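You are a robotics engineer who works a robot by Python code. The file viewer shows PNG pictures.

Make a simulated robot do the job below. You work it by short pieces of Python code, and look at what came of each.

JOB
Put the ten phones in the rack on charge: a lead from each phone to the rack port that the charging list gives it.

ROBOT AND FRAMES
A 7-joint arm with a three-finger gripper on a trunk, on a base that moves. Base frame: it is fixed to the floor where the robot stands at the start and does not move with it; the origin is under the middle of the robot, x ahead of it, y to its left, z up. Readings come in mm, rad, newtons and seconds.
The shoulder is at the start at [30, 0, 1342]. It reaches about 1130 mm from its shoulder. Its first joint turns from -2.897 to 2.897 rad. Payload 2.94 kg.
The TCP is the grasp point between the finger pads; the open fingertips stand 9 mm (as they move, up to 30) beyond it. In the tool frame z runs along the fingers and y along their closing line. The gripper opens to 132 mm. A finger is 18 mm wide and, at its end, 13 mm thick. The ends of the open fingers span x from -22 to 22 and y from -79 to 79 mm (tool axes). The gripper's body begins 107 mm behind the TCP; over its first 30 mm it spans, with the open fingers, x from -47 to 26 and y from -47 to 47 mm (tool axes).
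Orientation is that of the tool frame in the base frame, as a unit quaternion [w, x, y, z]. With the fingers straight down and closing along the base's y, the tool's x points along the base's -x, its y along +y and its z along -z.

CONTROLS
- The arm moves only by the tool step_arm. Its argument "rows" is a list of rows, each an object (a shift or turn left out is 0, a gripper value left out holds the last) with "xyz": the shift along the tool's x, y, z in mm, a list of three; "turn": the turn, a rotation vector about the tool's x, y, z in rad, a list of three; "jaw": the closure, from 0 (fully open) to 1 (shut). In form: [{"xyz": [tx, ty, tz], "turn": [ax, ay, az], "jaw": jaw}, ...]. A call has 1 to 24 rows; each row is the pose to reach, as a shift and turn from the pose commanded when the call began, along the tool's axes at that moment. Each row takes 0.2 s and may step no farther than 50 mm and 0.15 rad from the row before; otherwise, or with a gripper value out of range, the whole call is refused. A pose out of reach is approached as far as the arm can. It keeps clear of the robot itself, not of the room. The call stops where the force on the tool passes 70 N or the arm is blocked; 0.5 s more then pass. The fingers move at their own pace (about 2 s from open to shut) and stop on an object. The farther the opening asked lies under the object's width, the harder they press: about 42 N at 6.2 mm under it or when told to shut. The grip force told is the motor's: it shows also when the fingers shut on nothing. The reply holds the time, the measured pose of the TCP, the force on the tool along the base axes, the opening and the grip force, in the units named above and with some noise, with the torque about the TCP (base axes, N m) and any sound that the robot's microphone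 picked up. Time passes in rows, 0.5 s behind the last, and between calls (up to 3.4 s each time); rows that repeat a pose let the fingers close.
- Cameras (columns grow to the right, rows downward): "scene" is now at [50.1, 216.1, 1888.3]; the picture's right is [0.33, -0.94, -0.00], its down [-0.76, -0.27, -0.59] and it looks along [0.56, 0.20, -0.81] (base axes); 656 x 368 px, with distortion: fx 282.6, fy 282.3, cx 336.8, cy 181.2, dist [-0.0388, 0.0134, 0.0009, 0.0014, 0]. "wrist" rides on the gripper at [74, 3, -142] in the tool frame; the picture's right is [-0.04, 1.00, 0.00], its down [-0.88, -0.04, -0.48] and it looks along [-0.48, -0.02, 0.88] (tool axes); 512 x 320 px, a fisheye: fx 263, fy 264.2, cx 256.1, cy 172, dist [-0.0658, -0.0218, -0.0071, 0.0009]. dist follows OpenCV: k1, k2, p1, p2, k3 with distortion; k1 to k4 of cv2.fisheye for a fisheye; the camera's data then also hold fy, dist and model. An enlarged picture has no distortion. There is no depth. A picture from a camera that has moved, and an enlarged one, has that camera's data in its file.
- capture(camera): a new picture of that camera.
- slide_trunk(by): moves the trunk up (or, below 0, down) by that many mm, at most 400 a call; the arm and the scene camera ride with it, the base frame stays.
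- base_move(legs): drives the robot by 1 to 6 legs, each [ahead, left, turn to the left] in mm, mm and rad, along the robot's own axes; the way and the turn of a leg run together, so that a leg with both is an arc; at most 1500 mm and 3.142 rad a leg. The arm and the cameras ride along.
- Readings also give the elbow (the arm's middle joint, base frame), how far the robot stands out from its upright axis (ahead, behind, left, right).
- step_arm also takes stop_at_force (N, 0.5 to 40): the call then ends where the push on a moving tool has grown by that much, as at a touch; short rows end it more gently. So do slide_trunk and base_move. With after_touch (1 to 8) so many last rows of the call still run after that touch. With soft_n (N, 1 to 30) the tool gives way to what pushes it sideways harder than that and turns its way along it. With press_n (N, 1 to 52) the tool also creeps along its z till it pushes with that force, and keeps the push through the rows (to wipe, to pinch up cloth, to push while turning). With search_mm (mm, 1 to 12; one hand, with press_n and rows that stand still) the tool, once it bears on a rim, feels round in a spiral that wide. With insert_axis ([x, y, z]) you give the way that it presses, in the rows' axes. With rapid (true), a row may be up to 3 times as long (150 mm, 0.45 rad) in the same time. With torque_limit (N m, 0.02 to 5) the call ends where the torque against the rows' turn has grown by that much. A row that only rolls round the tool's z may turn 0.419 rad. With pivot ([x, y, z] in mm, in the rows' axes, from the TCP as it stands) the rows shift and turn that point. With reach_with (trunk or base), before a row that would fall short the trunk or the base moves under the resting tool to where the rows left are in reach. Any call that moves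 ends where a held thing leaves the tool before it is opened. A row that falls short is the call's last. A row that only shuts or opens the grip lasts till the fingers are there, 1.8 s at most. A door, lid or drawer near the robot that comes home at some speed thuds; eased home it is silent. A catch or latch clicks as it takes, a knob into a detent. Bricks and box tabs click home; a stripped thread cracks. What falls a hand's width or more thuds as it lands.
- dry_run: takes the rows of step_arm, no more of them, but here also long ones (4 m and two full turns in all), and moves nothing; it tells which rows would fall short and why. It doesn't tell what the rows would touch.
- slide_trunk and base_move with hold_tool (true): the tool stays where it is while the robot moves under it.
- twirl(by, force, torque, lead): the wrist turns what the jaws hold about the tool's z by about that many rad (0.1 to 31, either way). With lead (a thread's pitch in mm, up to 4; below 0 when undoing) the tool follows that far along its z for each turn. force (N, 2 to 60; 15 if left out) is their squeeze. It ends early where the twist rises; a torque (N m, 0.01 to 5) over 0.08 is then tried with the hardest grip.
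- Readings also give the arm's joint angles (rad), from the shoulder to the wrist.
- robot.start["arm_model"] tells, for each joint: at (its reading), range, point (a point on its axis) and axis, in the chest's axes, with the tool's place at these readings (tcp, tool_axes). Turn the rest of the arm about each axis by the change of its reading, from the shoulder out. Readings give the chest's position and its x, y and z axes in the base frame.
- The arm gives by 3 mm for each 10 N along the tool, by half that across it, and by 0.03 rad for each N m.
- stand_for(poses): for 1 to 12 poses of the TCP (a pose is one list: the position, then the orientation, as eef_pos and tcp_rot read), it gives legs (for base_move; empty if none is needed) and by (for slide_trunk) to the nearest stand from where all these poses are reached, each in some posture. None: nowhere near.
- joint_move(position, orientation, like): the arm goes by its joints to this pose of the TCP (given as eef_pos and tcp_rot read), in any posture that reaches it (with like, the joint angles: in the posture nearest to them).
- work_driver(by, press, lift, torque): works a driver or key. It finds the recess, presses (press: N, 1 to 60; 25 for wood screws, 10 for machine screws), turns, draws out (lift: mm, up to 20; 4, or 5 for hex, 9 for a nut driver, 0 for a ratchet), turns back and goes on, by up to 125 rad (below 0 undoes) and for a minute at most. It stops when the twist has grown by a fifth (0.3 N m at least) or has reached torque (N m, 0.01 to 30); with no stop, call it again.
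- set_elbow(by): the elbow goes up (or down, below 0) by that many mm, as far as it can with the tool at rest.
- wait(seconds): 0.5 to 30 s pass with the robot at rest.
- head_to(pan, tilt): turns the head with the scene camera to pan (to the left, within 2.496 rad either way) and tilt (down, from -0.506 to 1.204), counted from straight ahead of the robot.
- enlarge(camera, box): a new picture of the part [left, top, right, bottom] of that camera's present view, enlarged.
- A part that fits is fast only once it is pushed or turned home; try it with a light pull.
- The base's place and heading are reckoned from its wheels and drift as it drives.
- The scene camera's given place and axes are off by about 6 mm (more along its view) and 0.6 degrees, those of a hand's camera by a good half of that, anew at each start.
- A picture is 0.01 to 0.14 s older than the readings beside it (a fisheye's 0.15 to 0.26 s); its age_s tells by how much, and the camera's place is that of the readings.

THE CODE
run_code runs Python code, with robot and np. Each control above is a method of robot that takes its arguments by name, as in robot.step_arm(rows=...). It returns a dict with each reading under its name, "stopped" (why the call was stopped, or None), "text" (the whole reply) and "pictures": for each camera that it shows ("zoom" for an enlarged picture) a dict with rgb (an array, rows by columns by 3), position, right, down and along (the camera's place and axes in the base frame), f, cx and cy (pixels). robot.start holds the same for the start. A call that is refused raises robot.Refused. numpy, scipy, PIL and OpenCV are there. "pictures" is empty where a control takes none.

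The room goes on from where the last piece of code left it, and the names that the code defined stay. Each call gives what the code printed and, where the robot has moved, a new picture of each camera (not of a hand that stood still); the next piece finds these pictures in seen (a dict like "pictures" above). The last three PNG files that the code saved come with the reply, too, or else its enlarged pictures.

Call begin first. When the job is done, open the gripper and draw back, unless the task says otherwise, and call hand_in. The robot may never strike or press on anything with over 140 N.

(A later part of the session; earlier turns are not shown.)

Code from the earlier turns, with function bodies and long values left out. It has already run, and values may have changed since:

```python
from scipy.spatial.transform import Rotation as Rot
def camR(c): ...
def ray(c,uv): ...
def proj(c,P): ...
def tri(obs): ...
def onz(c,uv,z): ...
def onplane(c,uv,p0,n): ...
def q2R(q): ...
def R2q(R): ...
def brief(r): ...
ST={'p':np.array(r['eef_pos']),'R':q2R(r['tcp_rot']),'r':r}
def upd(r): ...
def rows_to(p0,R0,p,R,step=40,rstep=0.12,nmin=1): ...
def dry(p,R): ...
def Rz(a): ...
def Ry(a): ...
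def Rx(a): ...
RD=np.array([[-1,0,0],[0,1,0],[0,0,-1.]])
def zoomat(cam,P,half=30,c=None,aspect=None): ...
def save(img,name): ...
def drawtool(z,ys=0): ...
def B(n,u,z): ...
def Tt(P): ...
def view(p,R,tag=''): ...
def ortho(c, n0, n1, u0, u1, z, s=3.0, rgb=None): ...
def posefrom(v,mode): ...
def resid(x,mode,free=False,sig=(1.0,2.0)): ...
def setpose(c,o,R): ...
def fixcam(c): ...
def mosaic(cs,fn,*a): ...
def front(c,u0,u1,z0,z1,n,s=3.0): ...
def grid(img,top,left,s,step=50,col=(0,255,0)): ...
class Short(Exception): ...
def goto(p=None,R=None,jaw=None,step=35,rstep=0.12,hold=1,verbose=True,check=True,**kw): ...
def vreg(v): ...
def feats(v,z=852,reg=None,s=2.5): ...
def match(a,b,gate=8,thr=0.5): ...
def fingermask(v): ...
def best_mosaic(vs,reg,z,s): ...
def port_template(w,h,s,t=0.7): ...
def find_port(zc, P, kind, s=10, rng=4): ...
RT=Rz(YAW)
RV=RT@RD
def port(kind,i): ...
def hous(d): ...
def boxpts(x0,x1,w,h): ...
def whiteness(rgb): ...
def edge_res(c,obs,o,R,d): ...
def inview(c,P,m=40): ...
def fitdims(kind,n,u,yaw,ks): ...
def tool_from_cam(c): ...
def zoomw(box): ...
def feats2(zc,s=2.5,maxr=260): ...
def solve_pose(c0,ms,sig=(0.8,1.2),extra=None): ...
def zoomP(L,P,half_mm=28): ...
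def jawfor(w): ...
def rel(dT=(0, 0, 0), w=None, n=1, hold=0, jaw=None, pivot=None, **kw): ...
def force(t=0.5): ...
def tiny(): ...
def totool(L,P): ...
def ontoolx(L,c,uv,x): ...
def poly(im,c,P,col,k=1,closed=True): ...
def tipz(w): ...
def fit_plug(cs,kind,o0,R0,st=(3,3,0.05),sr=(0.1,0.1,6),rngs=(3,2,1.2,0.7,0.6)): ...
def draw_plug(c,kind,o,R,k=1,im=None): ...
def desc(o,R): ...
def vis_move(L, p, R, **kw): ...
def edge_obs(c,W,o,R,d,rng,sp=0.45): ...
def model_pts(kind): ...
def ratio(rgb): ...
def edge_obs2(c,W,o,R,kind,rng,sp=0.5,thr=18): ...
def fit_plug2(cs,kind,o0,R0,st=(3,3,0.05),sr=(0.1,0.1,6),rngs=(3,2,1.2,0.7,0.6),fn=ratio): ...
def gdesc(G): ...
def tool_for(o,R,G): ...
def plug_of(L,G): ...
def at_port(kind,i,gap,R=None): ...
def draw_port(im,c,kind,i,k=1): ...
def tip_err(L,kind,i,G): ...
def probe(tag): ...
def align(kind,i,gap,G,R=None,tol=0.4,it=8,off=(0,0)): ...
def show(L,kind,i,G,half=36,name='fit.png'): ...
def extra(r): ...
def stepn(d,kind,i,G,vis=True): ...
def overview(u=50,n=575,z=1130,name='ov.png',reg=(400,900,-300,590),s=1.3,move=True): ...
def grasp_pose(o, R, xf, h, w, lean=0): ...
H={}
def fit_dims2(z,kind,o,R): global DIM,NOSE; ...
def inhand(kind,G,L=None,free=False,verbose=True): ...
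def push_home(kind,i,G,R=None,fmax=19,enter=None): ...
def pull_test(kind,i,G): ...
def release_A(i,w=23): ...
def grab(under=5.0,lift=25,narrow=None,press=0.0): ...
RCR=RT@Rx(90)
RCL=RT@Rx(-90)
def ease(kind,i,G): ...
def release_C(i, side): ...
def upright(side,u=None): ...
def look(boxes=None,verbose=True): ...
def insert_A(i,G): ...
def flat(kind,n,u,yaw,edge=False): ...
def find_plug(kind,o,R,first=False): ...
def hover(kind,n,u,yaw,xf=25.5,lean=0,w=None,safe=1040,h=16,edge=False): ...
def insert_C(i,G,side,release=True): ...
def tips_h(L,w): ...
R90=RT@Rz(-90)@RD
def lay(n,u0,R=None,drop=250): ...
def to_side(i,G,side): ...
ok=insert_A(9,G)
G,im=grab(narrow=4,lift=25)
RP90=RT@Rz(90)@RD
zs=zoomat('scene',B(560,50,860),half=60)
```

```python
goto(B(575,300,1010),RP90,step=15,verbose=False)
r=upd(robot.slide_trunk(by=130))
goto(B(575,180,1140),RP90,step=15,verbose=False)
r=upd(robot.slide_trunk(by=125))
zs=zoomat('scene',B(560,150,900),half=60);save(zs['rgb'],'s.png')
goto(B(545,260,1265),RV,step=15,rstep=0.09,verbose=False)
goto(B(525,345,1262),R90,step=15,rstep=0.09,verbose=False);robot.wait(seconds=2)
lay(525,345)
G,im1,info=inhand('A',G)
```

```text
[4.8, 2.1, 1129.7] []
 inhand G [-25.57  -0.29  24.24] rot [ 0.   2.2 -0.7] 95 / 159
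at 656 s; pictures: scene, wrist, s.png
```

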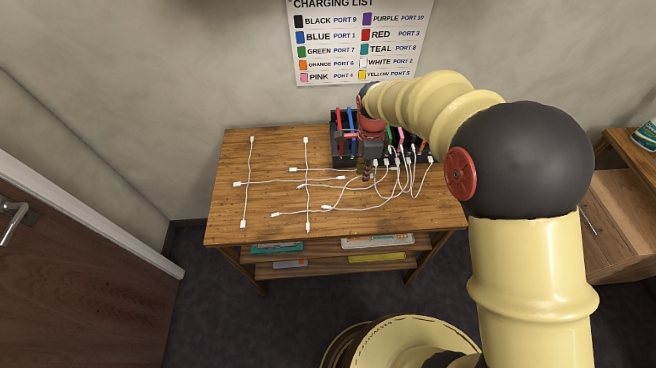

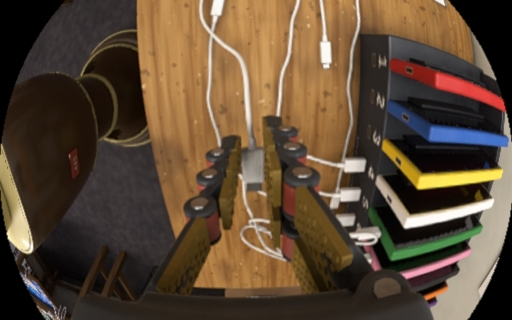

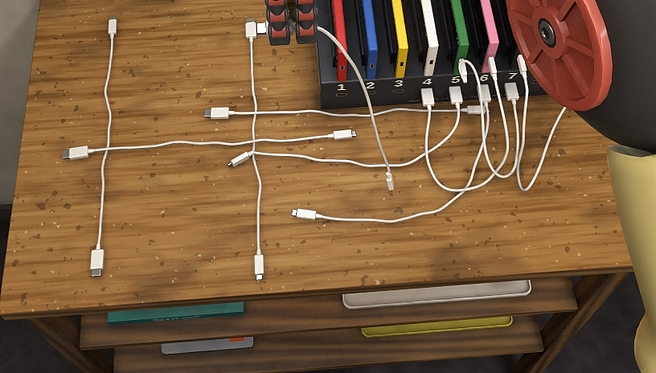

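```python
goto(B(615,73,945),RV,step=15,rstep=0.09,hold=3,verbose=False)
ok=insert_A(2,G)
if ok: im=overview(u=230,z=1120)
```

```text
inhand G [-25.6   -0.35  24.06] rot [ 0.   1.3 -1.1] 142 / 176
 align 60 tip err [-15.48  -2.12   5.82] rot [-0.1 -0.1 -0.1]
 align 89 tip err [ 3.27 -0.15 -0.17] rot [-0.2 -0.3 -0. ]
 align 85 tip err [ 0.37 -0.52 -0.07] rot [-0.2 -0.2 -0. ]
 align 90 tip err [0.28 0.22 0.02] rot [-0.2 -0.3 -0. ]
 first push True tip [ 4.51  0.03 -0.18] []
 step 2.5 F [-5.7 -0.5  0.4] tip [ 4.53  0.01 -0.19] []
 step 1.3 F [-8.6 -0.8  2.6] tip [ 4.93  0.11 -0.21] []
 step 1.3 F [-7.9 -0.3  3.1] tip [ 8.3   0.34 -0.31] ['heard: snap']
 step 1.3 F [-8.1 -0.6  3. ] tip [ 8.98  0.4  -0.32] []
 step 1.3 F [-10.1   1.1   4.3] tip [ 9.63  0.35 -0.42] []
 step -3.3766196805838145 F [-3.   1.2 -0.1] tip None []
 step -1.0 F [ 2.   1.1 -1.4] tip None []
 pull [ 2.   1.1 -1.4] tip [ 9.6   0.36 -0.31]
A 2 done
at 681 s; pictures: scene, wrist, fit.png, ov.png
```

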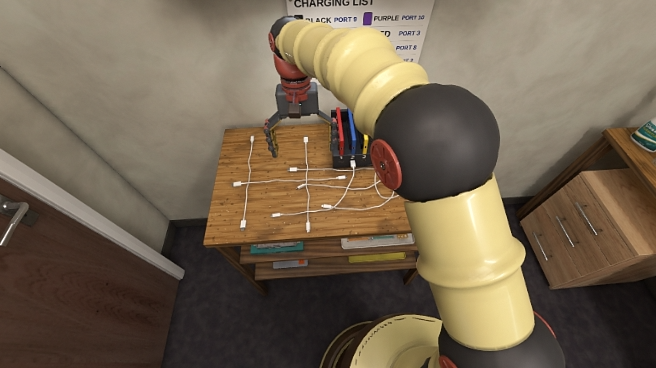

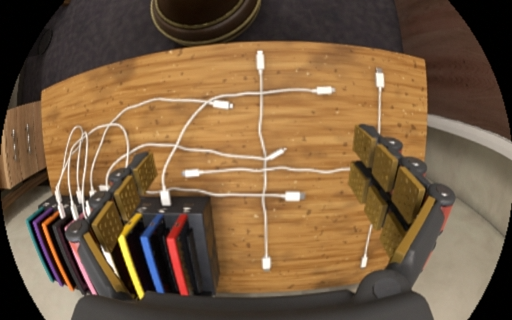

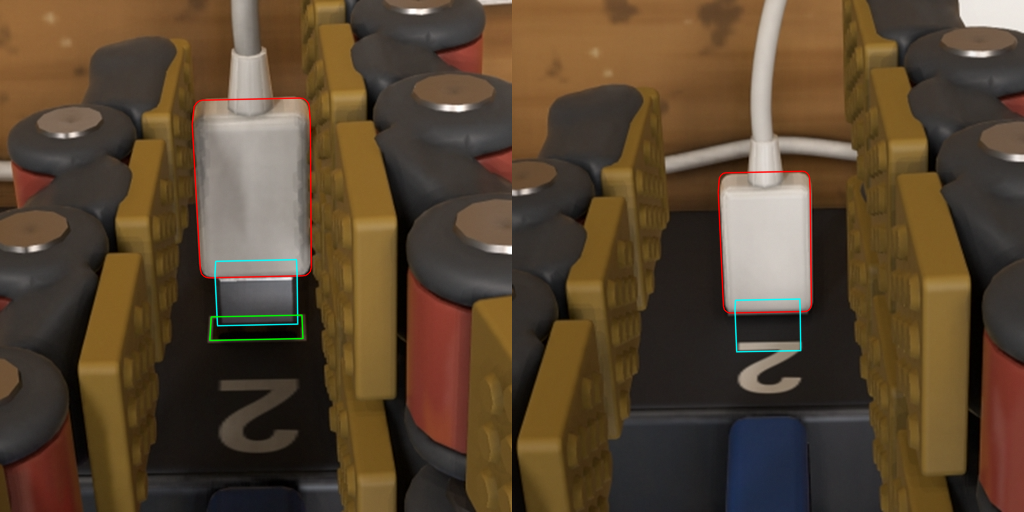

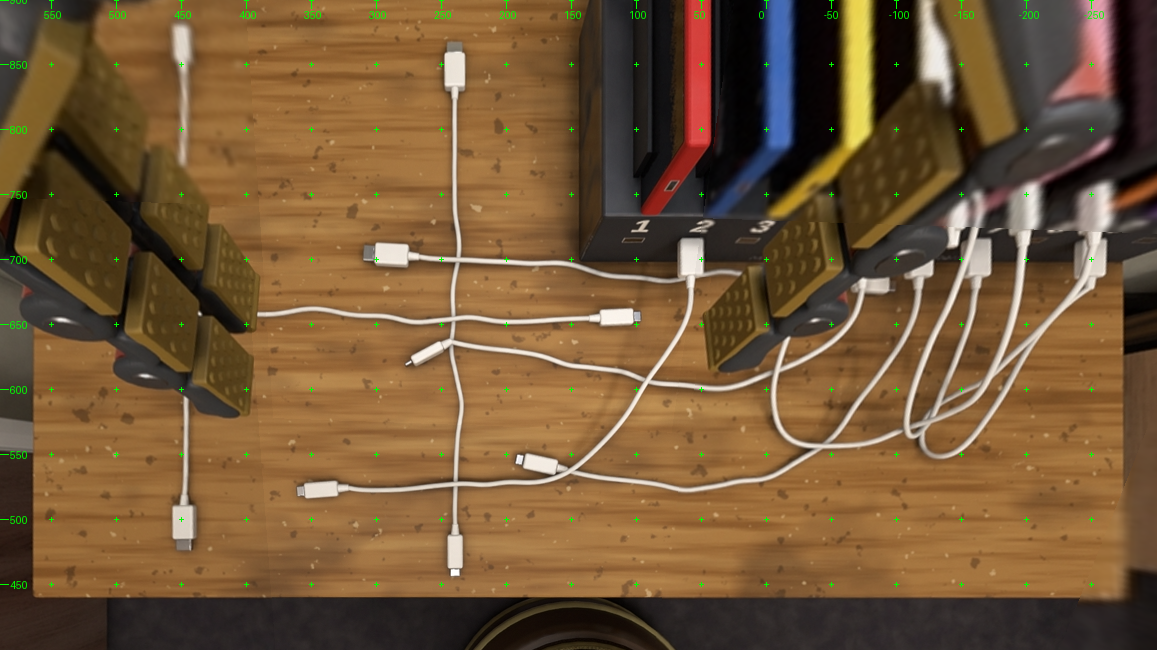

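```python
goto(B(540,290,1080),RT@Rz(45)@RD,verbose=False)
im=hover('C',522.5,355,92.5,xf=26.5,lean=6)
G,im=grab(narrow=4,lift=25,press=0.5);save(im,'g.png')
goto(B(550,250,990),RT@Rz(45)@RD,step=20,rstep=0.1,verbose=False)
goto(B(590,140,1090),RV,step=20,rstep=0.1,verbose=False)
goto(B(580,30,1085),RV,step=20,verbose=False)
G1,im=to_side(4,G,1);save(im,'fit.png')
```

```text
plug pos [522.83 353.57 854.78] yaw 94.2 pitch 0.0 roll -0.0 132 / 145 loc 117
 plug pos [522.81 353.57 854.77] yaw 94.3 pitch 0.0 roll -0.0 127 / 143 loc 88
 plug pos [522.84 353.53 854.77] yaw 94.2 pitch 0.0 roll -0.0 128 / 142 loc 89
 closed w 12.1 gf 26.1 F [-0.05, 0.08, 0.14] tips over table 0.56 G [-27.68  -0.21  28.66] rot [ 0.2  6.1 -0. ] 89 / 141
 lifted w 12.1 gf 25.8 []
 inhand G [-27.7   -0.18  28.76] rot [0.2 6.4 0. ] 91 / 143
 inhand G [-27.74  -0.35  28.85] rot [0.2 6.7 0.5] 69 / 96
[-0.7, 0.75, 0.684, 1.098, -1.279, 1.77, 0.993] [-15.279  -2.697   1.827]
 port seen at [ 0.    0.1  -0.25] 0.97
at 708 s; pictures: scene, wrist, g.png, fit.png
```

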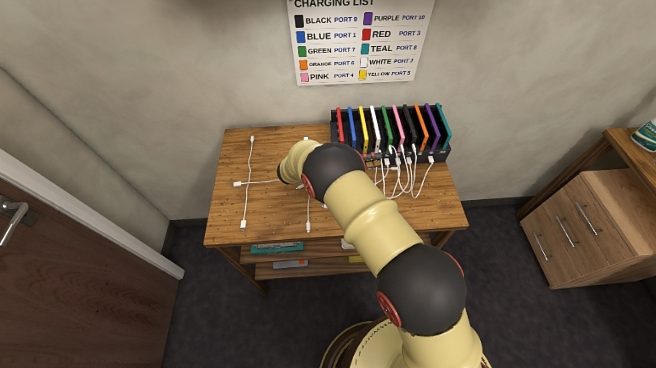

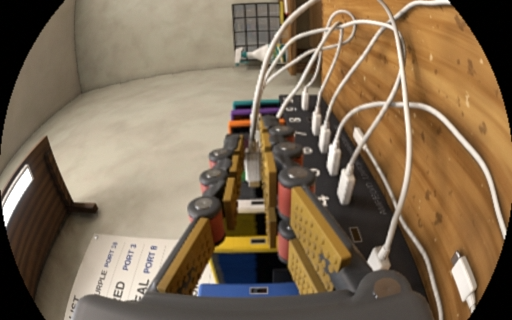

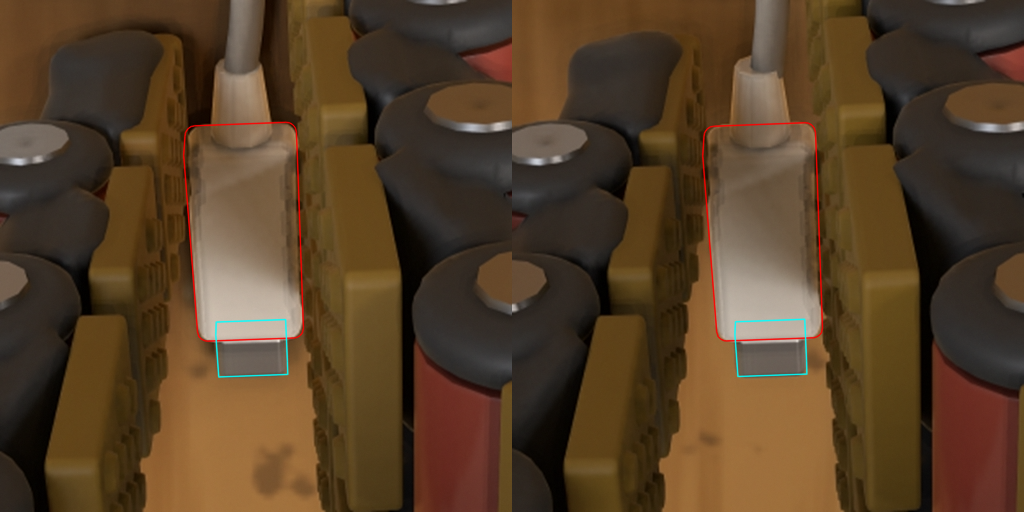

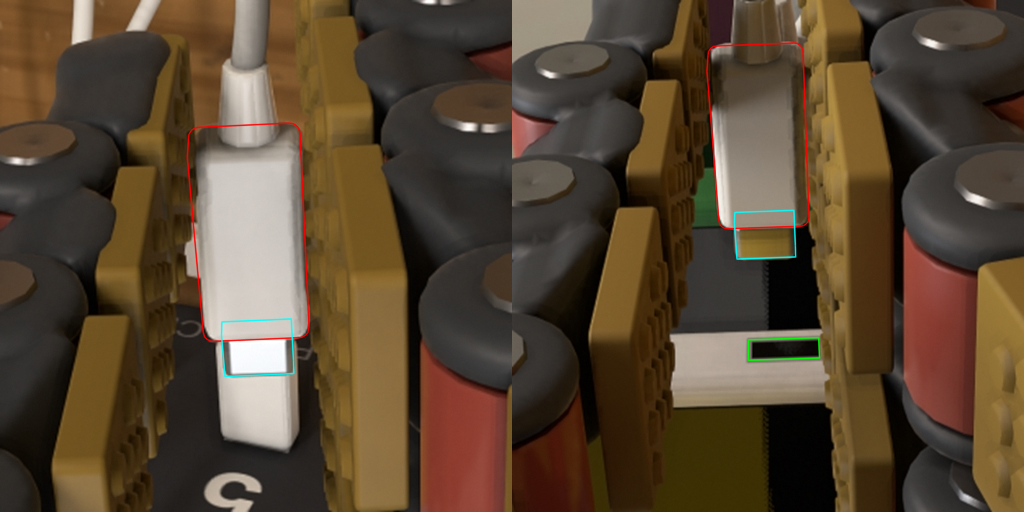

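```python
ok=insert_C(4,G,1)
if ok:
    upright(1);im=overview(u=230,z=1120)
```

```text
align 40 tip err [-13.24  -2.94   1.8 ] rot [0.  0.2 0. ]
 align 56 tip err [-0.85  1.18  0.02] rot [-0.   0.2 -0. ]
 align 44 tip err [ 0.38 -0.04  0.37] rot [0.  0.2 0. ]
 push True tip [ 2.35  0.4  -0.52]
 step 2 F [-4.3 -0.1  1.1] tip [ 2.39  0.84 -0.55] []
 step 1.2 F [-6.7  0.8  0.5] tip [ 3.2   0.72 -0.62] []
 step 1.2 F [-7.1  0.2  0.9] tip [ 5.29  0.44 -0.63] ['heard: snap']
 step 1.2 F [-6.9 -0.7  0.8] tip [ 5.95  0.42 -0.72] []
 step 1.2 F [-6.5  0.3  1.3] tip [ 6.7   0.4  -0.67] []
 step 1.2 F [-7.6  0.7  1.1] tip [ 6.85  0.09 -0.7 ] []
 step 1.2 F [-10.9  -0.4   1.3] tip [ 7.02  0.07 -0.74] []
 step -3 F [-6.3  0.1  1.1] tip None []
 step -1.7365057566559339 F [-0.4  0.3 -1.5] tip None []
C 4 done
at 731 s; pictures: scene, wrist, fit.png, ov.png
```

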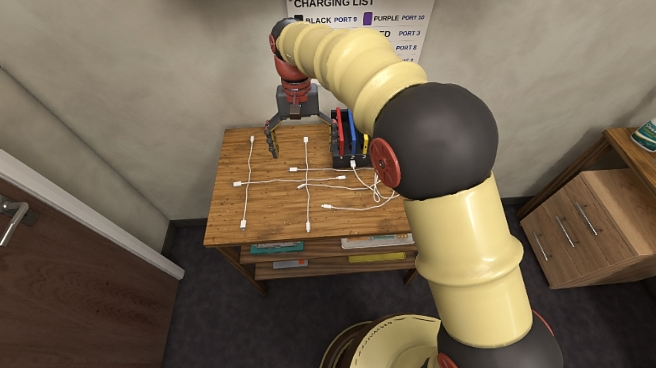

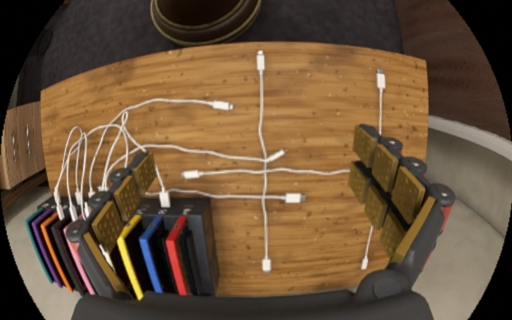

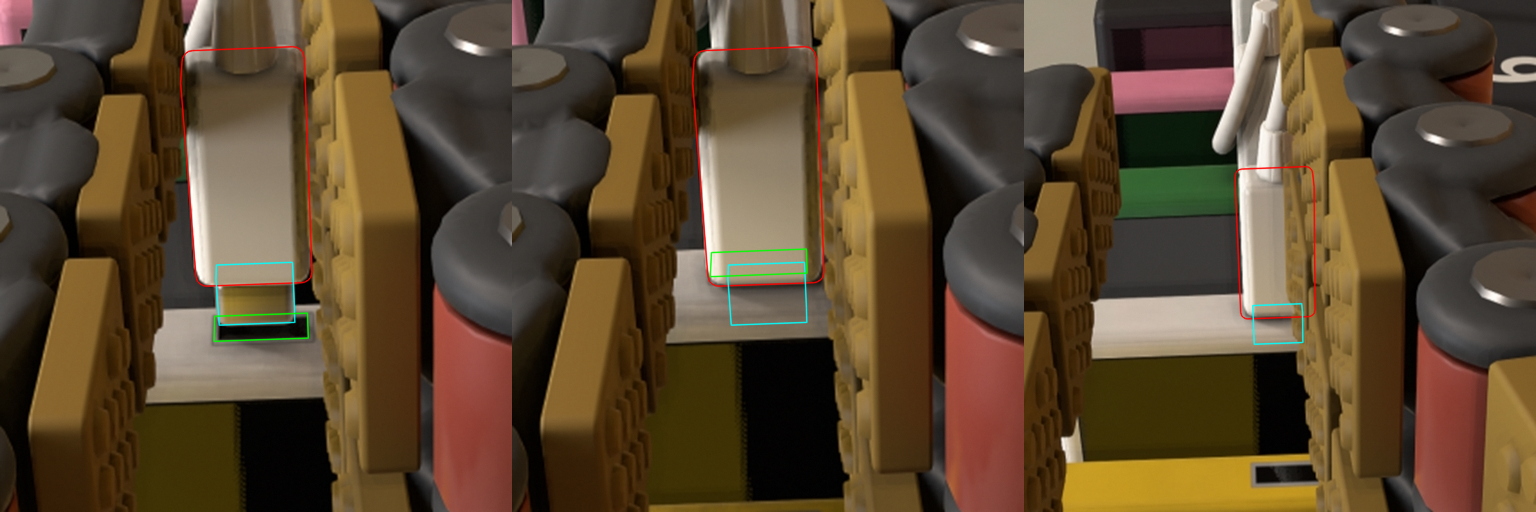

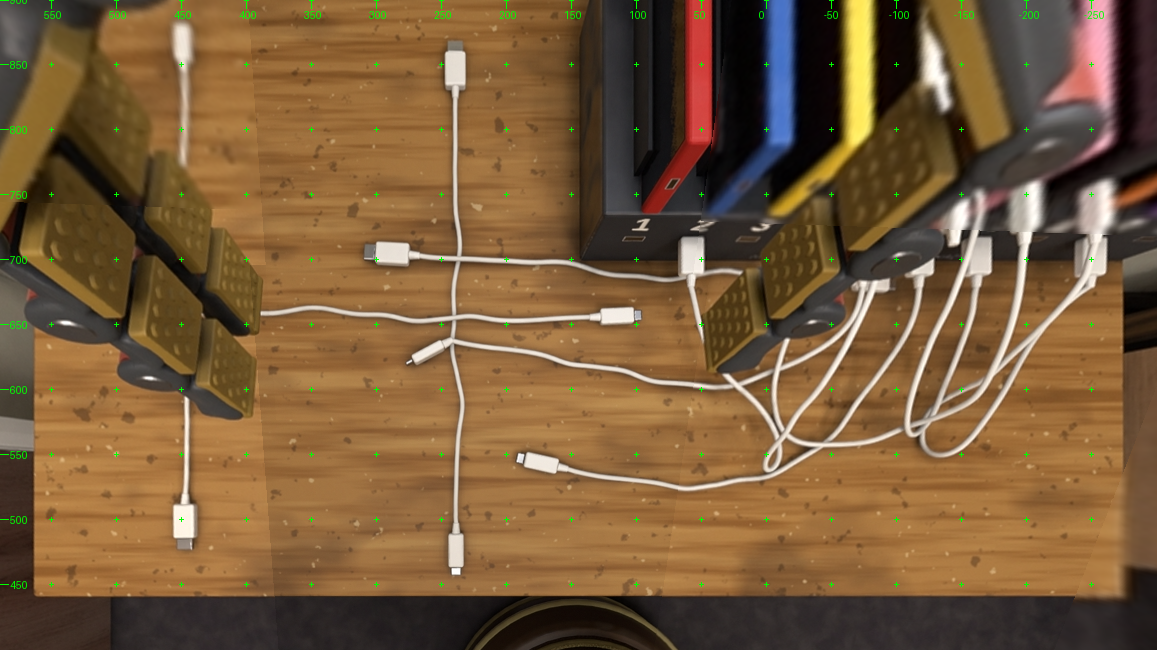

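```python
goto(B(600,380,1080),RT@Rz(45)@RD,verbose=False)
im=hover('A',656,499,91)
G,im=grab(narrow=4,lift=25);save(im,'fit.png')
goto(B(650,440,1010),RP90,step=15,verbose=False)
r=upd(robot.slide_trunk(by=130))
goto(B(600,270,1140),RP90,step=15,verbose=False)
goto(B(585,225,1180),RP90,step=15,verbose=False)
r=upd(robot.slide_trunk(by=125))
goto(B(545,260,1285),RV,step=15,rstep=0.09,verbose=False)
goto(B(525,305,1262),R90,step=15,rstep=0.09,verbose=False);robot.wait(seconds=2)
lay(525,305)
G,im1,info=inhand('A',G)
```

```text
plug pos [654.72 495.54 855.28] yaw 93.9 pitch 0.0 roll -0.0 165 / 179 loc 92
 plug pos [654.77 495.39 855.27] yaw 93.8 pitch 0.0 roll -0.0 147 / 175 loc 98
 plug pos [654.93 495.31 855.26] yaw 94.5 pitch 0.1 roll -0.0 148 / 175 loc 86
 closed w 16.3 gf 24.7 F [-0.13, -0.05, 0.54] tips over table 3.45 G [-24.97  -0.16  27.06] rot [-0.   1.2 -0.4] 135 / 173
 lifted w 16.3 gf 25.2 []
 inhand G [-25.03  -0.23  27.3 ] rot [ 0.   2.1 -0.7] 136 / 173
[5.5, 3.0, 1131.4] []
 inhand G [-24.95  -0.82  27.34] rot [-0.   2.3 -1.9] 81 / 151
at 786 s; pictures: scene, wrist, fit.png
```

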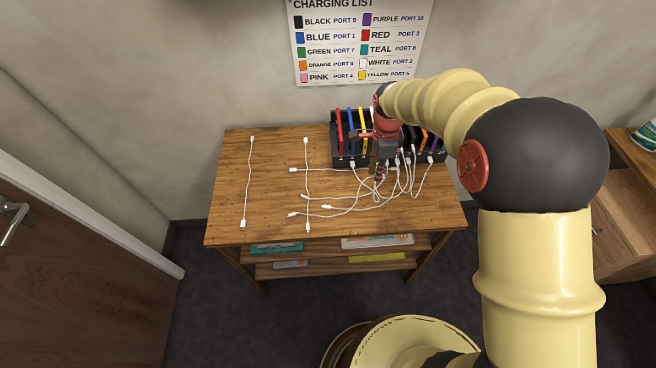

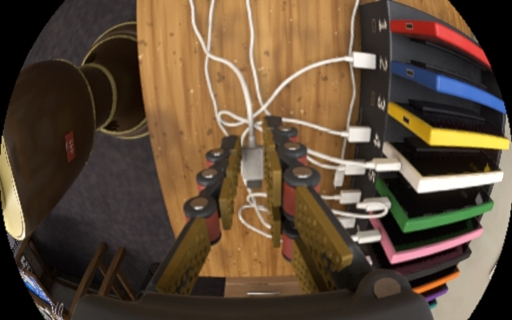

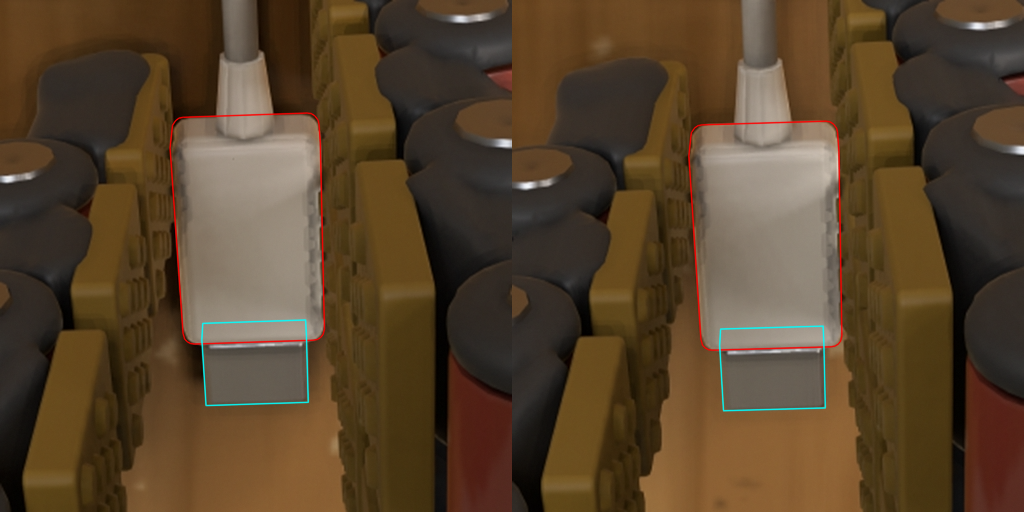

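```python
goto(B(605,45,1000),RV,step=15,rstep=0.09,verbose=False)
goto(B(630,36,950),RV,step=12,hold=3,verbose=False)
G,im1,info=inhand('A',G)
G2,im2,info=inhand('A',G,free=True)
save(np.hstack([im1,im2]),'fit.png')
```

```text
inhand G [-24.92  -0.45  27.51] rot [ 0.   2.9 -1.2] 140 / 170
 inhand G [-25.53  -0.45  28.45] rot [ 0.4  1.7 -1.2] 154 / 170
at 792 s; pictures: scene, wrist, fit.png
```

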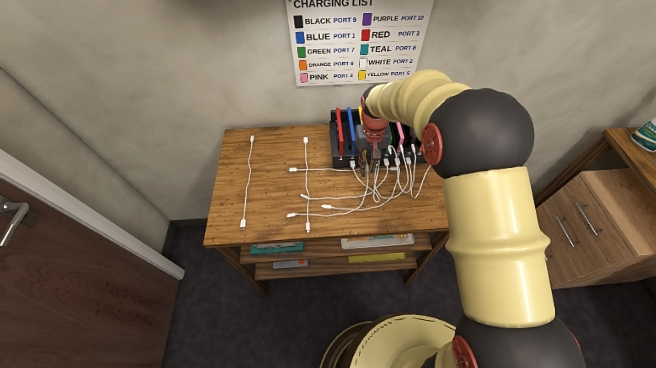

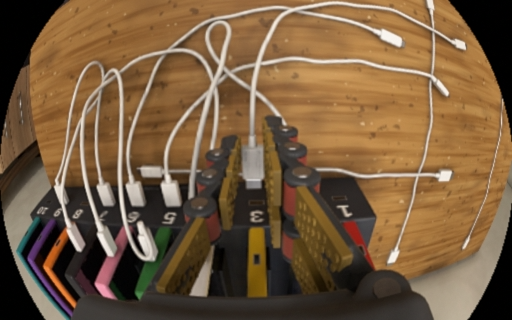

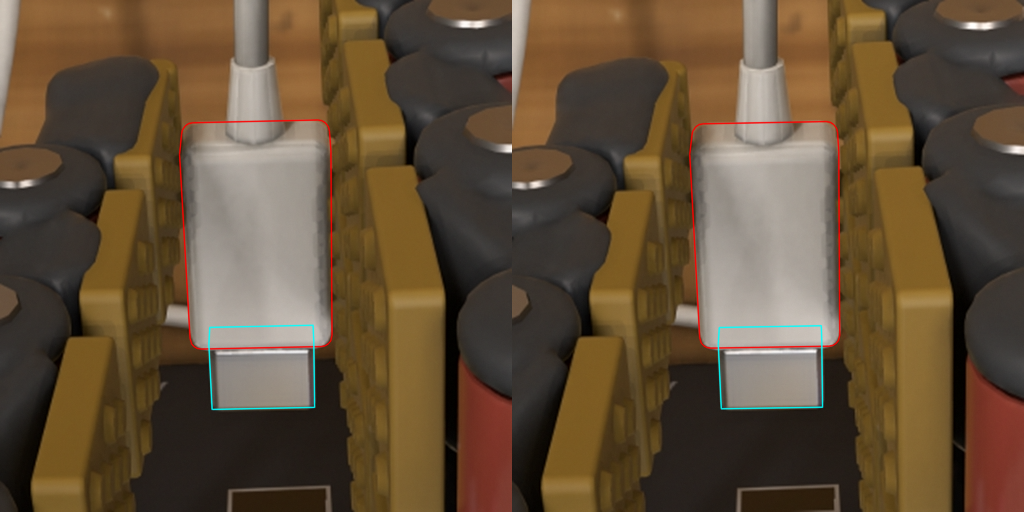

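```python
def insert_A(i,G,refit=True):
    if refit: G,im0,info=inhand('A',G)
    p,Rt=tool_for(*at_port('A',i,14),G)
    goto(p+[0,0,6],Rt,step=12,rstep=0.1,verbose=False)
    for off in [(0,0),(0,0.6),(0,-0.6),(0.6,0),(-0.6,0)]:
        L,e=align('A',i,2,G,tol=0.5,off=off)
        im1=show(L,'A',i,G,name=None)
        ok,L=push_home('A',i,G)
        if ok or tip_err(L,'A',i,G)[0]>2.2: break
        rel((-3,0,0),n=2)
    im2=show(L,'A',i,G,name=None);done=False
    if ok and pull_test('A',i,G): im2=release_A(i);done=True
    print('A',i,'done' if done else 'NOT DONE')
    save(np.hstack([im1,im2]),'fit.png');return done
G=(np.array([-24.95,-0.45,27.3]),RD@Rot.from_rotvec(np.radians([0,2.0,-1.2])).as_matrix())
ok=insert_A(3,G,refit=False)
if ok: im=overview(u=200,z=1120)
```

```text
align 126 tip err [-12.4   -2.82   7.84] rot [-0.2  0.3 -0.2]
 align 123 tip err [1.83 0.33 0.51] rot [-0.3  0.1 -0.1]
 align 132 tip err [-1.04  0.29 -0.84] rot [-0.3  0.1 -0.1]
 align 130 tip err [ 0.37 -0.06  0.51] rot [-0.3  0.1 -0.1]
 align 120 tip err [-0.68 -0.24 -0.5 ] rot [-0.3  0.1 -0.1]
 align 118 tip err [-0.59 -0.23 -0.47] rot [-0.3  0.1 -0.1]
 first push True tip [ 4.66  0.05 -0.84] []
 step 2.5 F [-2.8  1.2  0.6] tip [ 4.66  0.06 -0.81] []
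 step 1.3 F [-7.5  1.6 -0.1] tip [ 4.67  0.07 -0.83] []
 step 1.3 F [-10.5   0.1   1.5] tip [ 5.33  0.04 -0.9 ] []
 step 1.3 F [-7.4 -0.8  1.2] tip [ 8.    0.17 -0.86] ['heard: snap']
 step 1.3 F [-8.  -1.1  1.6] tip [ 8.68  0.22 -0.88] []
 step 1.3 F [-9.7 -0.7  2.2] tip [ 9.42  0.3  -0.84] []
 step -3.2377177978466225 F [-6.   1.1  2.4] tip None []
 step -1.0 F [-0.8 -1.7  1.6] tip None []
 step -1.0 F [ 2.9 -1.1 -0.1] tip None []
 pull [ 2.9 -1.1 -0.1] tip [ 9.45  0.3  -0.79]
A 3 done
at 816 s; pictures: scene, wrist, fit.png, ov.png
```

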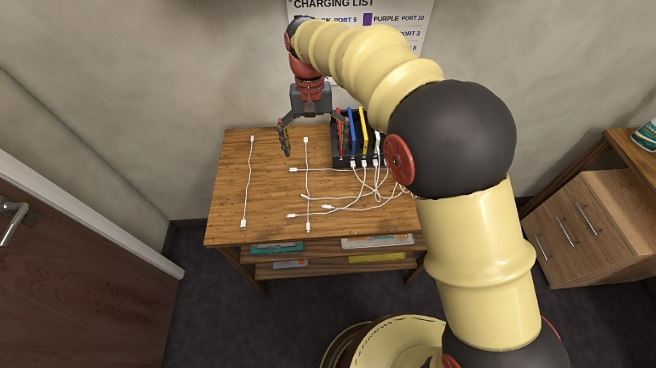

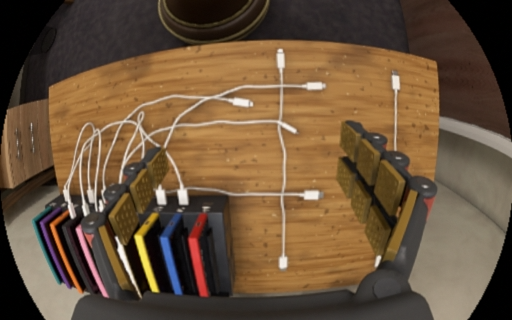

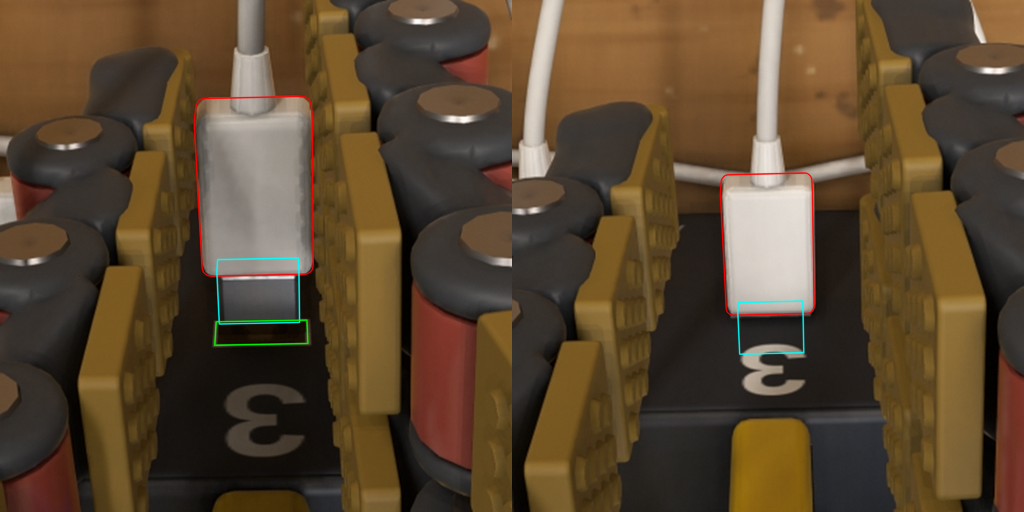

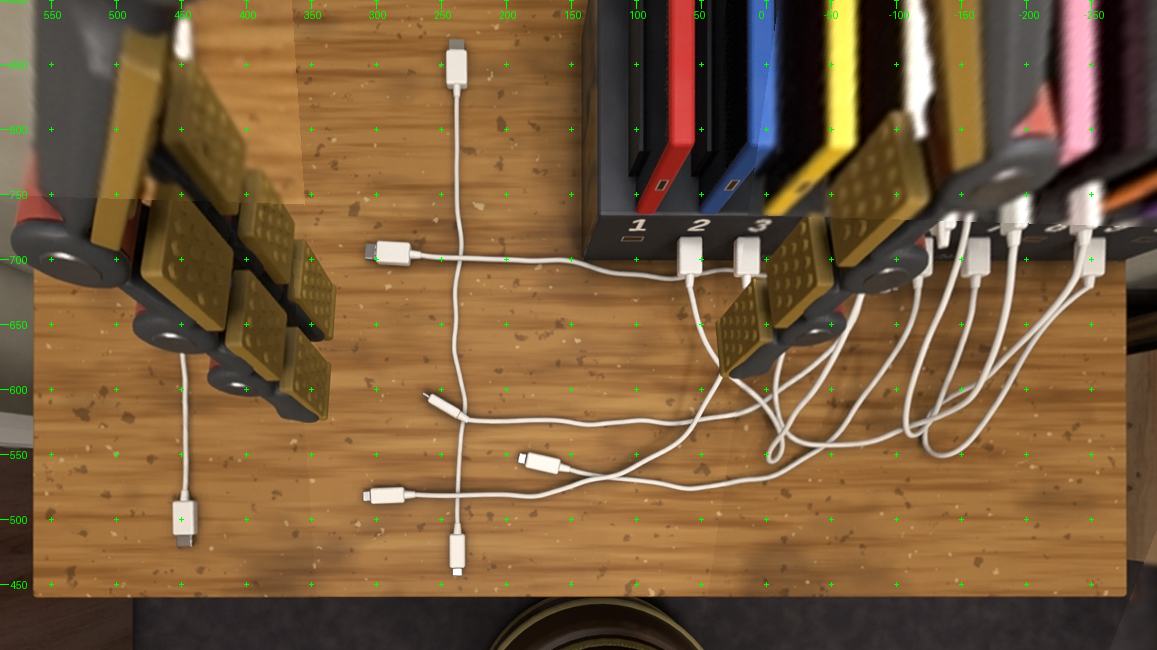

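```python
o,R=flat('C',594,259,58,edge=True)
goto(B(590,240,960),RT@Rz(-10)@RD,jaw=jawfor(70),hold=4,verbose=False)
L=look();zB=zoomP(L,o-R[:,0]*10,30)
im=hover('C',594,259,58,edge=True,w=20,xf=26,safe=960)
zA=H['z'];o,R=H['o'],H['R']
o2,R2,info=fit_plug2([zA,zB],'C',o,R,st=(3,3,3),sr=(8,8,8),rngs=(2.5,1.5,1,0.6));print(desc(o2,R2),info)
save(np.hstack([draw_plug(zA,'C',o2,R2),draw_plug(zB,'C',o2,R2)]),'fit.png')
```

```text
loc 105 / 105 corr [-0.1  0.1  0.8 -1.  -1.3 -1.1] tcp [589.3  239.69 961.47] reading-vis [0.7 3.5 0.5]
 plug pos [592.82 258.67 857.49] yaw 58.8 pitch -0.0 roll 90.0 64 / 115 loc 123
pos [592.83 258.62 857.62] yaw 60.0 pitch 1.2 roll 93.7 {'n': 250, 'good': 213, 'x': array([-0.03,  0.41,  0.3 ,  3.71,  1.16, -1.28])}
at 820 s; pictures: scene, wrist, fit.png
```

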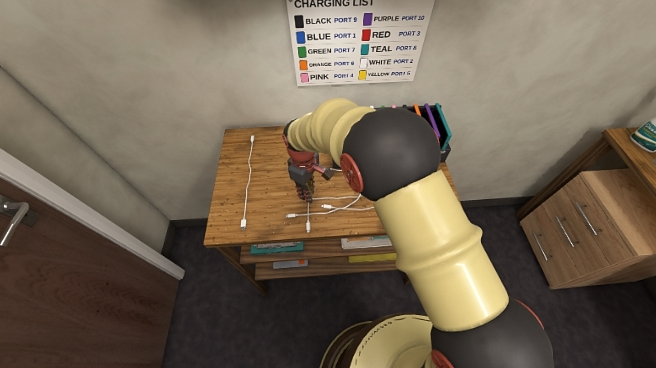

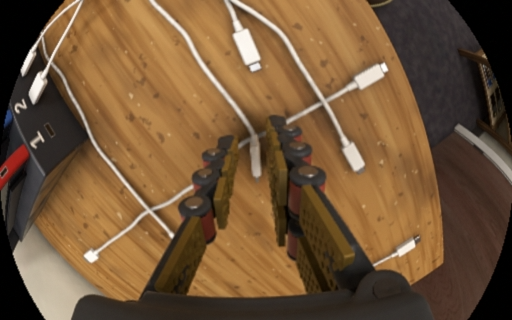

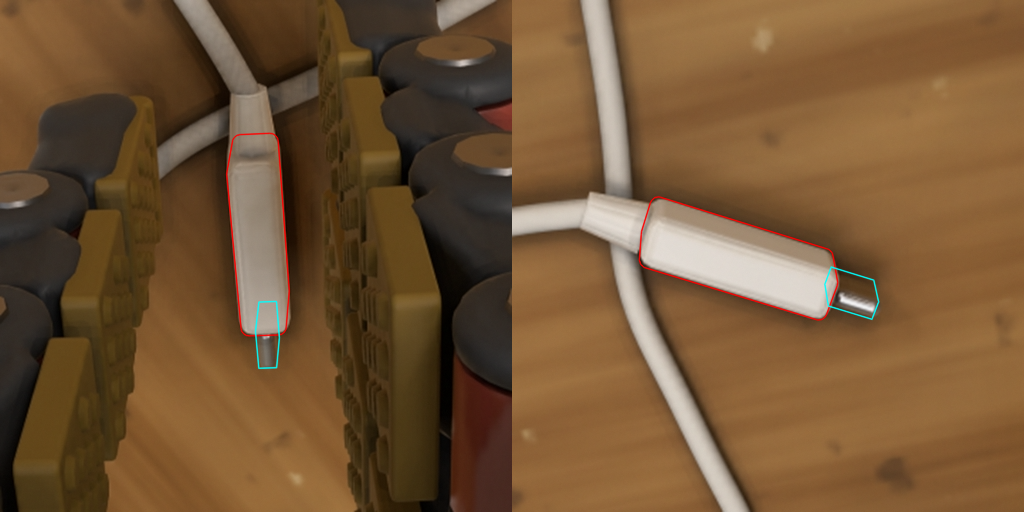

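```python
def inhand(kind,G,L=None,free=False,verbose=True):
    L=L or look(verbose=False);o,R=plug_of(L,G);z=zoomP(L,o-R[:,0]*10)
    sw=(lambda a:(a[0],a[2],a[1])) if abs(G[1][2,1])>0.7 else (lambda a:a)
    if free: o2,R2,info=fit_plug2([z],kind,o,R,st=sw((3,1,1.0)),sr=sw((2,8,4)),rngs=(3,2,1,0.6,0.6))
    else: o2,R2,info=fit_plug2([z],kind,o,R,st=sw((2,1,0.12)),sr=sw((0.4,1.0,4)),rngs=(2,1,0.6,0.6))
    G2=(totool(L,o2),L['R'].T@R2)
    if verbose: print(' inhand',gdesc(G2),info['good'],'/',info['n'])
    return G2,draw_plug(z,kind,o2,R2),info
def grab_edge(o,R,h=4.5,xf=26,w=20):
    L=ST['L']
    p,Rg=grasp_pose(o,R,xf,16,w);vis_move(L,p,Rg,n=2,hold=2)
    for k in range(5):
        L,z,o,R,info=find_plug('C',o,R);p,Rg=grasp_pose(o,R,xf,h,w);d=Tt(p-L['p'])
        if np.linalg.norm(d)<0.9: break
        r=rel(d*(1 if np.linalg.norm(d)>3 else .8),n=4 if k==0 else 1,hold=2,stop_at_force=4)
    r=rel(jaw=jawfor(1.8),hold=3)
    L=look(verbose=False);z=zoomP(L,o-R[:,0]*10)
    Rf=Rz(np.degrees(np.arctan2(-L['R'][1,0],-L['R'][0,0])))@Rx(90);g=totool(L,o);g[1]=-0.2;o=L['p']+L['R']@g
    o,R,info=fit_plug2([z],'C',o+[0,0,0.3],Rf,st=(3,0.15,2),sr=(0.3,4,1.0),rngs=(2,1,0.6))
    G=(totool(L,o),L['R'].T@R);print(' closed w',r['gripper_width'],'gf',r['gripper_force'],'tips',tips_h(L,7),gdesc(G),desc(o,R),info['good'],'/',info['n'])
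    im1=draw_plug(z,'C',o,R)
    r=rel((0,0,25),n=4,hold=2);print(' lifted w',r['gripper_width'],'gf',r['gripper_force'],extra(r))
    G,im2,info=inhand('C',G);return G,np.hstack([im1,im2])
G,im=grab_edge(o2,RT@Rz(60)@Rx(90));save(im,'fit.png')
```

```text
plug pos [592.82 258.47 857.63] yaw 60.8 pitch -0.0 roll 90.0 51 / 115 loc 122
 plug pos [592.8  258.52 857.63] yaw 60.8 pitch -0.0 roll 90.0 51 / 110 loc 114
 closed w 7.0 gf 41.4 tips 6.129021728611292 G [-26.36  -0.39  25.68] rot [90.  -0.5 -0.1] pos [593.27 258.08 857.95] yaw 59.7 pitch -0.1 roll 90.1 83 / 129
 lifted w 7.0 gf 41.6 []
 inhand G [-26.32  -0.37  25.65] rot [90.2 -0.4  0.2] 89 / 128
at 826 s; pictures: scene, wrist, fit.png
```

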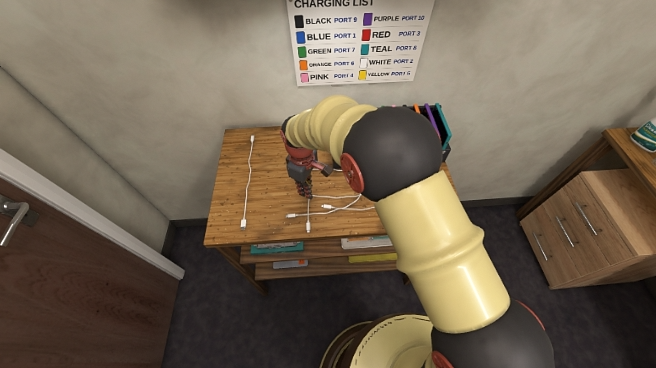

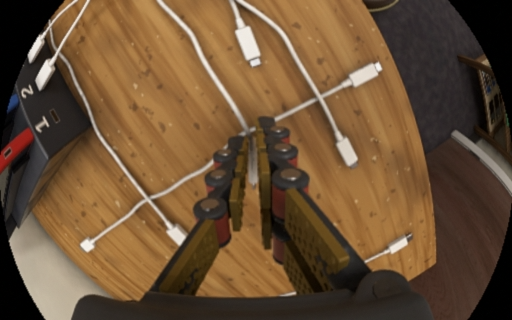

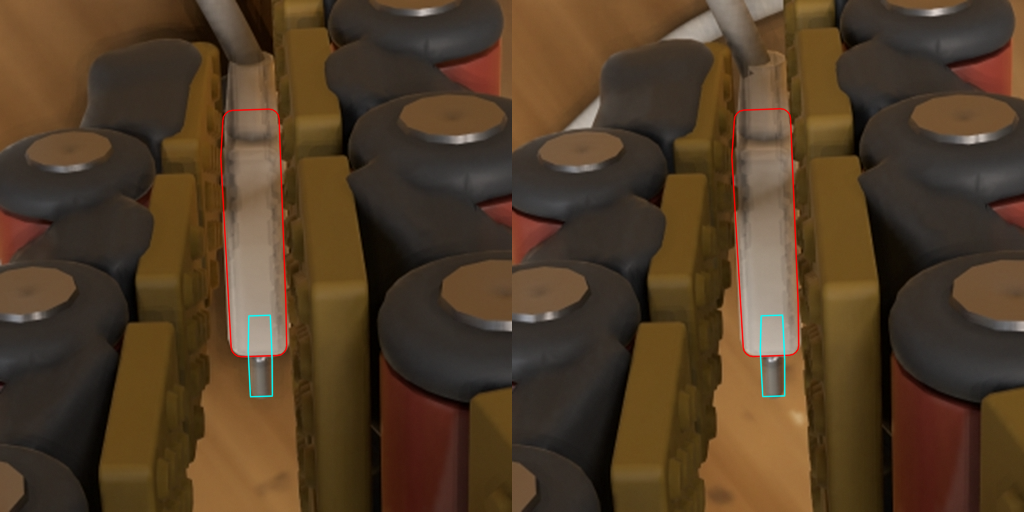

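```python
goto(B(580,160,950),RT@Rz(25)@RD,step=15,rstep=0.09)
goto(B(600,60,1000),RV,step=15,rstep=0.09)
p,Rt=tool_for(*at_port('C',3,16,RCR),G);goto(p+B(0,0,3),Rt,step=12,hold=3)
L=look();print(tip_err(L,'C',3,G),force())
o,R=plug_of(L,G);z=zoomP(L,o+R[:,0]*6,34);im=draw_port(draw_plug(z,'C',o,R),z,'C',3)
Q,sc,oo=find_port(z,port('C',3),'C');print(' port seen at',Q-port('C',3) if Q is not None else None,round(sc,2))
save(im,'fit.png')
```

```text
goto err [-0.1 -1.4 -2.3] rot [-0.1 -0.2 -0.1] F [0.5 0.2 0.3] w 7.0 gf 42.0 stop None
goto err [0.4 2.1 0.6] rot [-0.4  0.3 -0.2] F [-0.2 -0.4  0.3] w 7.0 gf 41.9 stop None
goto err [-0.  -0.5  0.6] rot [ 0.2 -0.2 -0.2] F [ 0.4 -0.6  0.1] w 7.0 gf 41.3 stop None
loc 102 / 103 corr [-0.1 -1.1  0.8 -1.5 -2.3 -0.1] tcp [649.78  31.51 992.88] reading-vis [1.  1.3 0.5]
[-16.918  -1.728   3.215] [-0.133  0.001 -0.25 ]
 port seen at [0.   0.2  0.15] 0.9
at 832 s; pictures: scene, wrist, fit.png
```

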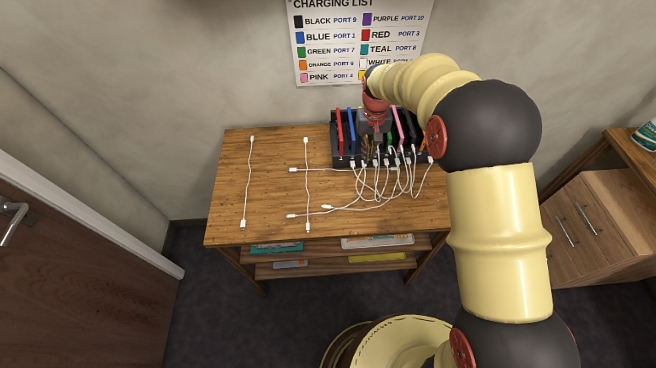

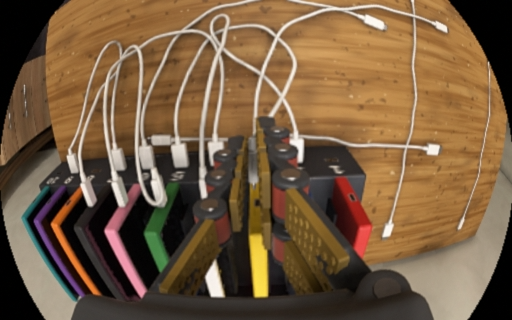

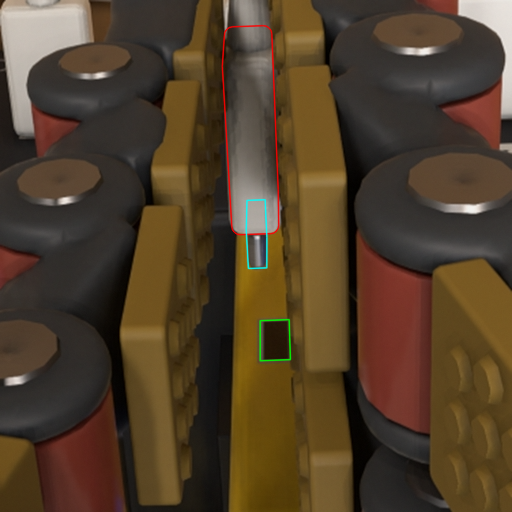

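```python
def insert_C(i,G,side,release=True):
    Rp=RCR if side<=0 else RCL;done=False;entered=False
    L,e=align('C',i,2,G,Rp,tol=0.4,off=(0.25*side,0))
    im1=show(L,'C',i,G,half=26,name=None)
    r=rel((7,0,0),n=7,stop_at_force=4.5);snap='snap' in r['text']
    pat=[(0.3*side,0),(1.0*side,0),(-0.5*side,0),(1.7*side,0),(-1.2*side,0)] if side else [(0,0),(0,-0.7),(0,0.7),(0.6,0),(-0.6,0)]
    for off in pat+[None]:
        L=look(verbose=False);e=tip_err(L,'C',i,G);print(' push',bool(r['stopped']),'tip',e.round(2))
        if e[0]>2.2: entered=True;break
        if off is None: break
        rel((-0.3,off[0]-e[1],off[1]-e[2]),n=2,hold=2)
        r=rel((4.5,0,0),n=6,stop_at_force=4.5);snap|='snap' in r['text']
    if entered:
        for k in range(10):
            F,e,r=stepn(2 if k==0 else 1.2,'C',i,G);snap|='snap' in r['text']
            if (snap and F[0]<-9 and e[0]>6.0) or F[0]<-16 or e[0]>8.8: break
        done=bool(snap and e[0]>5.8)
    im2=show(ST['L'],'C',i,G,half=26,name=None);ims=[im1,im2]
    if done and release:
        ease('C',i,G)
        if side: ims.append(release_C(i,side))
        else:
            rel(jaw=jawfor(16),hold=2);r=rel((-3,0,16),n=4,stop_at_force=8)
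            if r['stopped']: print(r['text']);raise Short()
            rel((-25,0,35),n=3,hold=2)
    print('C',i,'done' if done else 'NOT DONE');save(np.hstack(ims),'fit.png');return done
ok=insert_C(3,G,0)
if ok: im=overview(u=160,z=1120)
```

```text
align 104 tip err [-14.54  -1.77   2.82] rot [ 0.3 -0.2 -0.2]
 align 106 tip err [-0.6   0.21  0.47] rot [ 0.3 -0.3 -0.2]
 align 112 tip err [ 0.14 -0.59  0.05] rot [ 0.3 -0.2 -0.1]
 align 115 tip err [0.34 0.13 0.13] rot [ 0.3 -0.2 -0.2]
 push True tip [ 2.23 -0.44  0.6 ]
 step 2 F [-2.5  0.2 -0.3] tip [2.36 0.25 0.57] []
 step 1.2 F [-4.4  0.9  1.6] tip [2.39 0.22 0.58] []
 step 1.2 F [-6.6  0.6  2. ] tip [2.76 0.22 0.45] []
 step 1.2 F [-7.1  0.7  2.3] tip [4.65 0.14 0.33] []
 step 1.2 F [-7.5  1.   2.5] tip [6.3  0.14 0.35] ['heard: snap']
 step 1.2 F [-10.8   0.7   3.6] tip [6.48 0.1  0.27] []
 step -3 F [-5.3  0.5  3.4] tip None []
 step -1.4845899336922497 F [0.6 0.3 1.9] tip None []
C 3 done
at 851 s; pictures: scene, wrist, fit.png, ov.png
```

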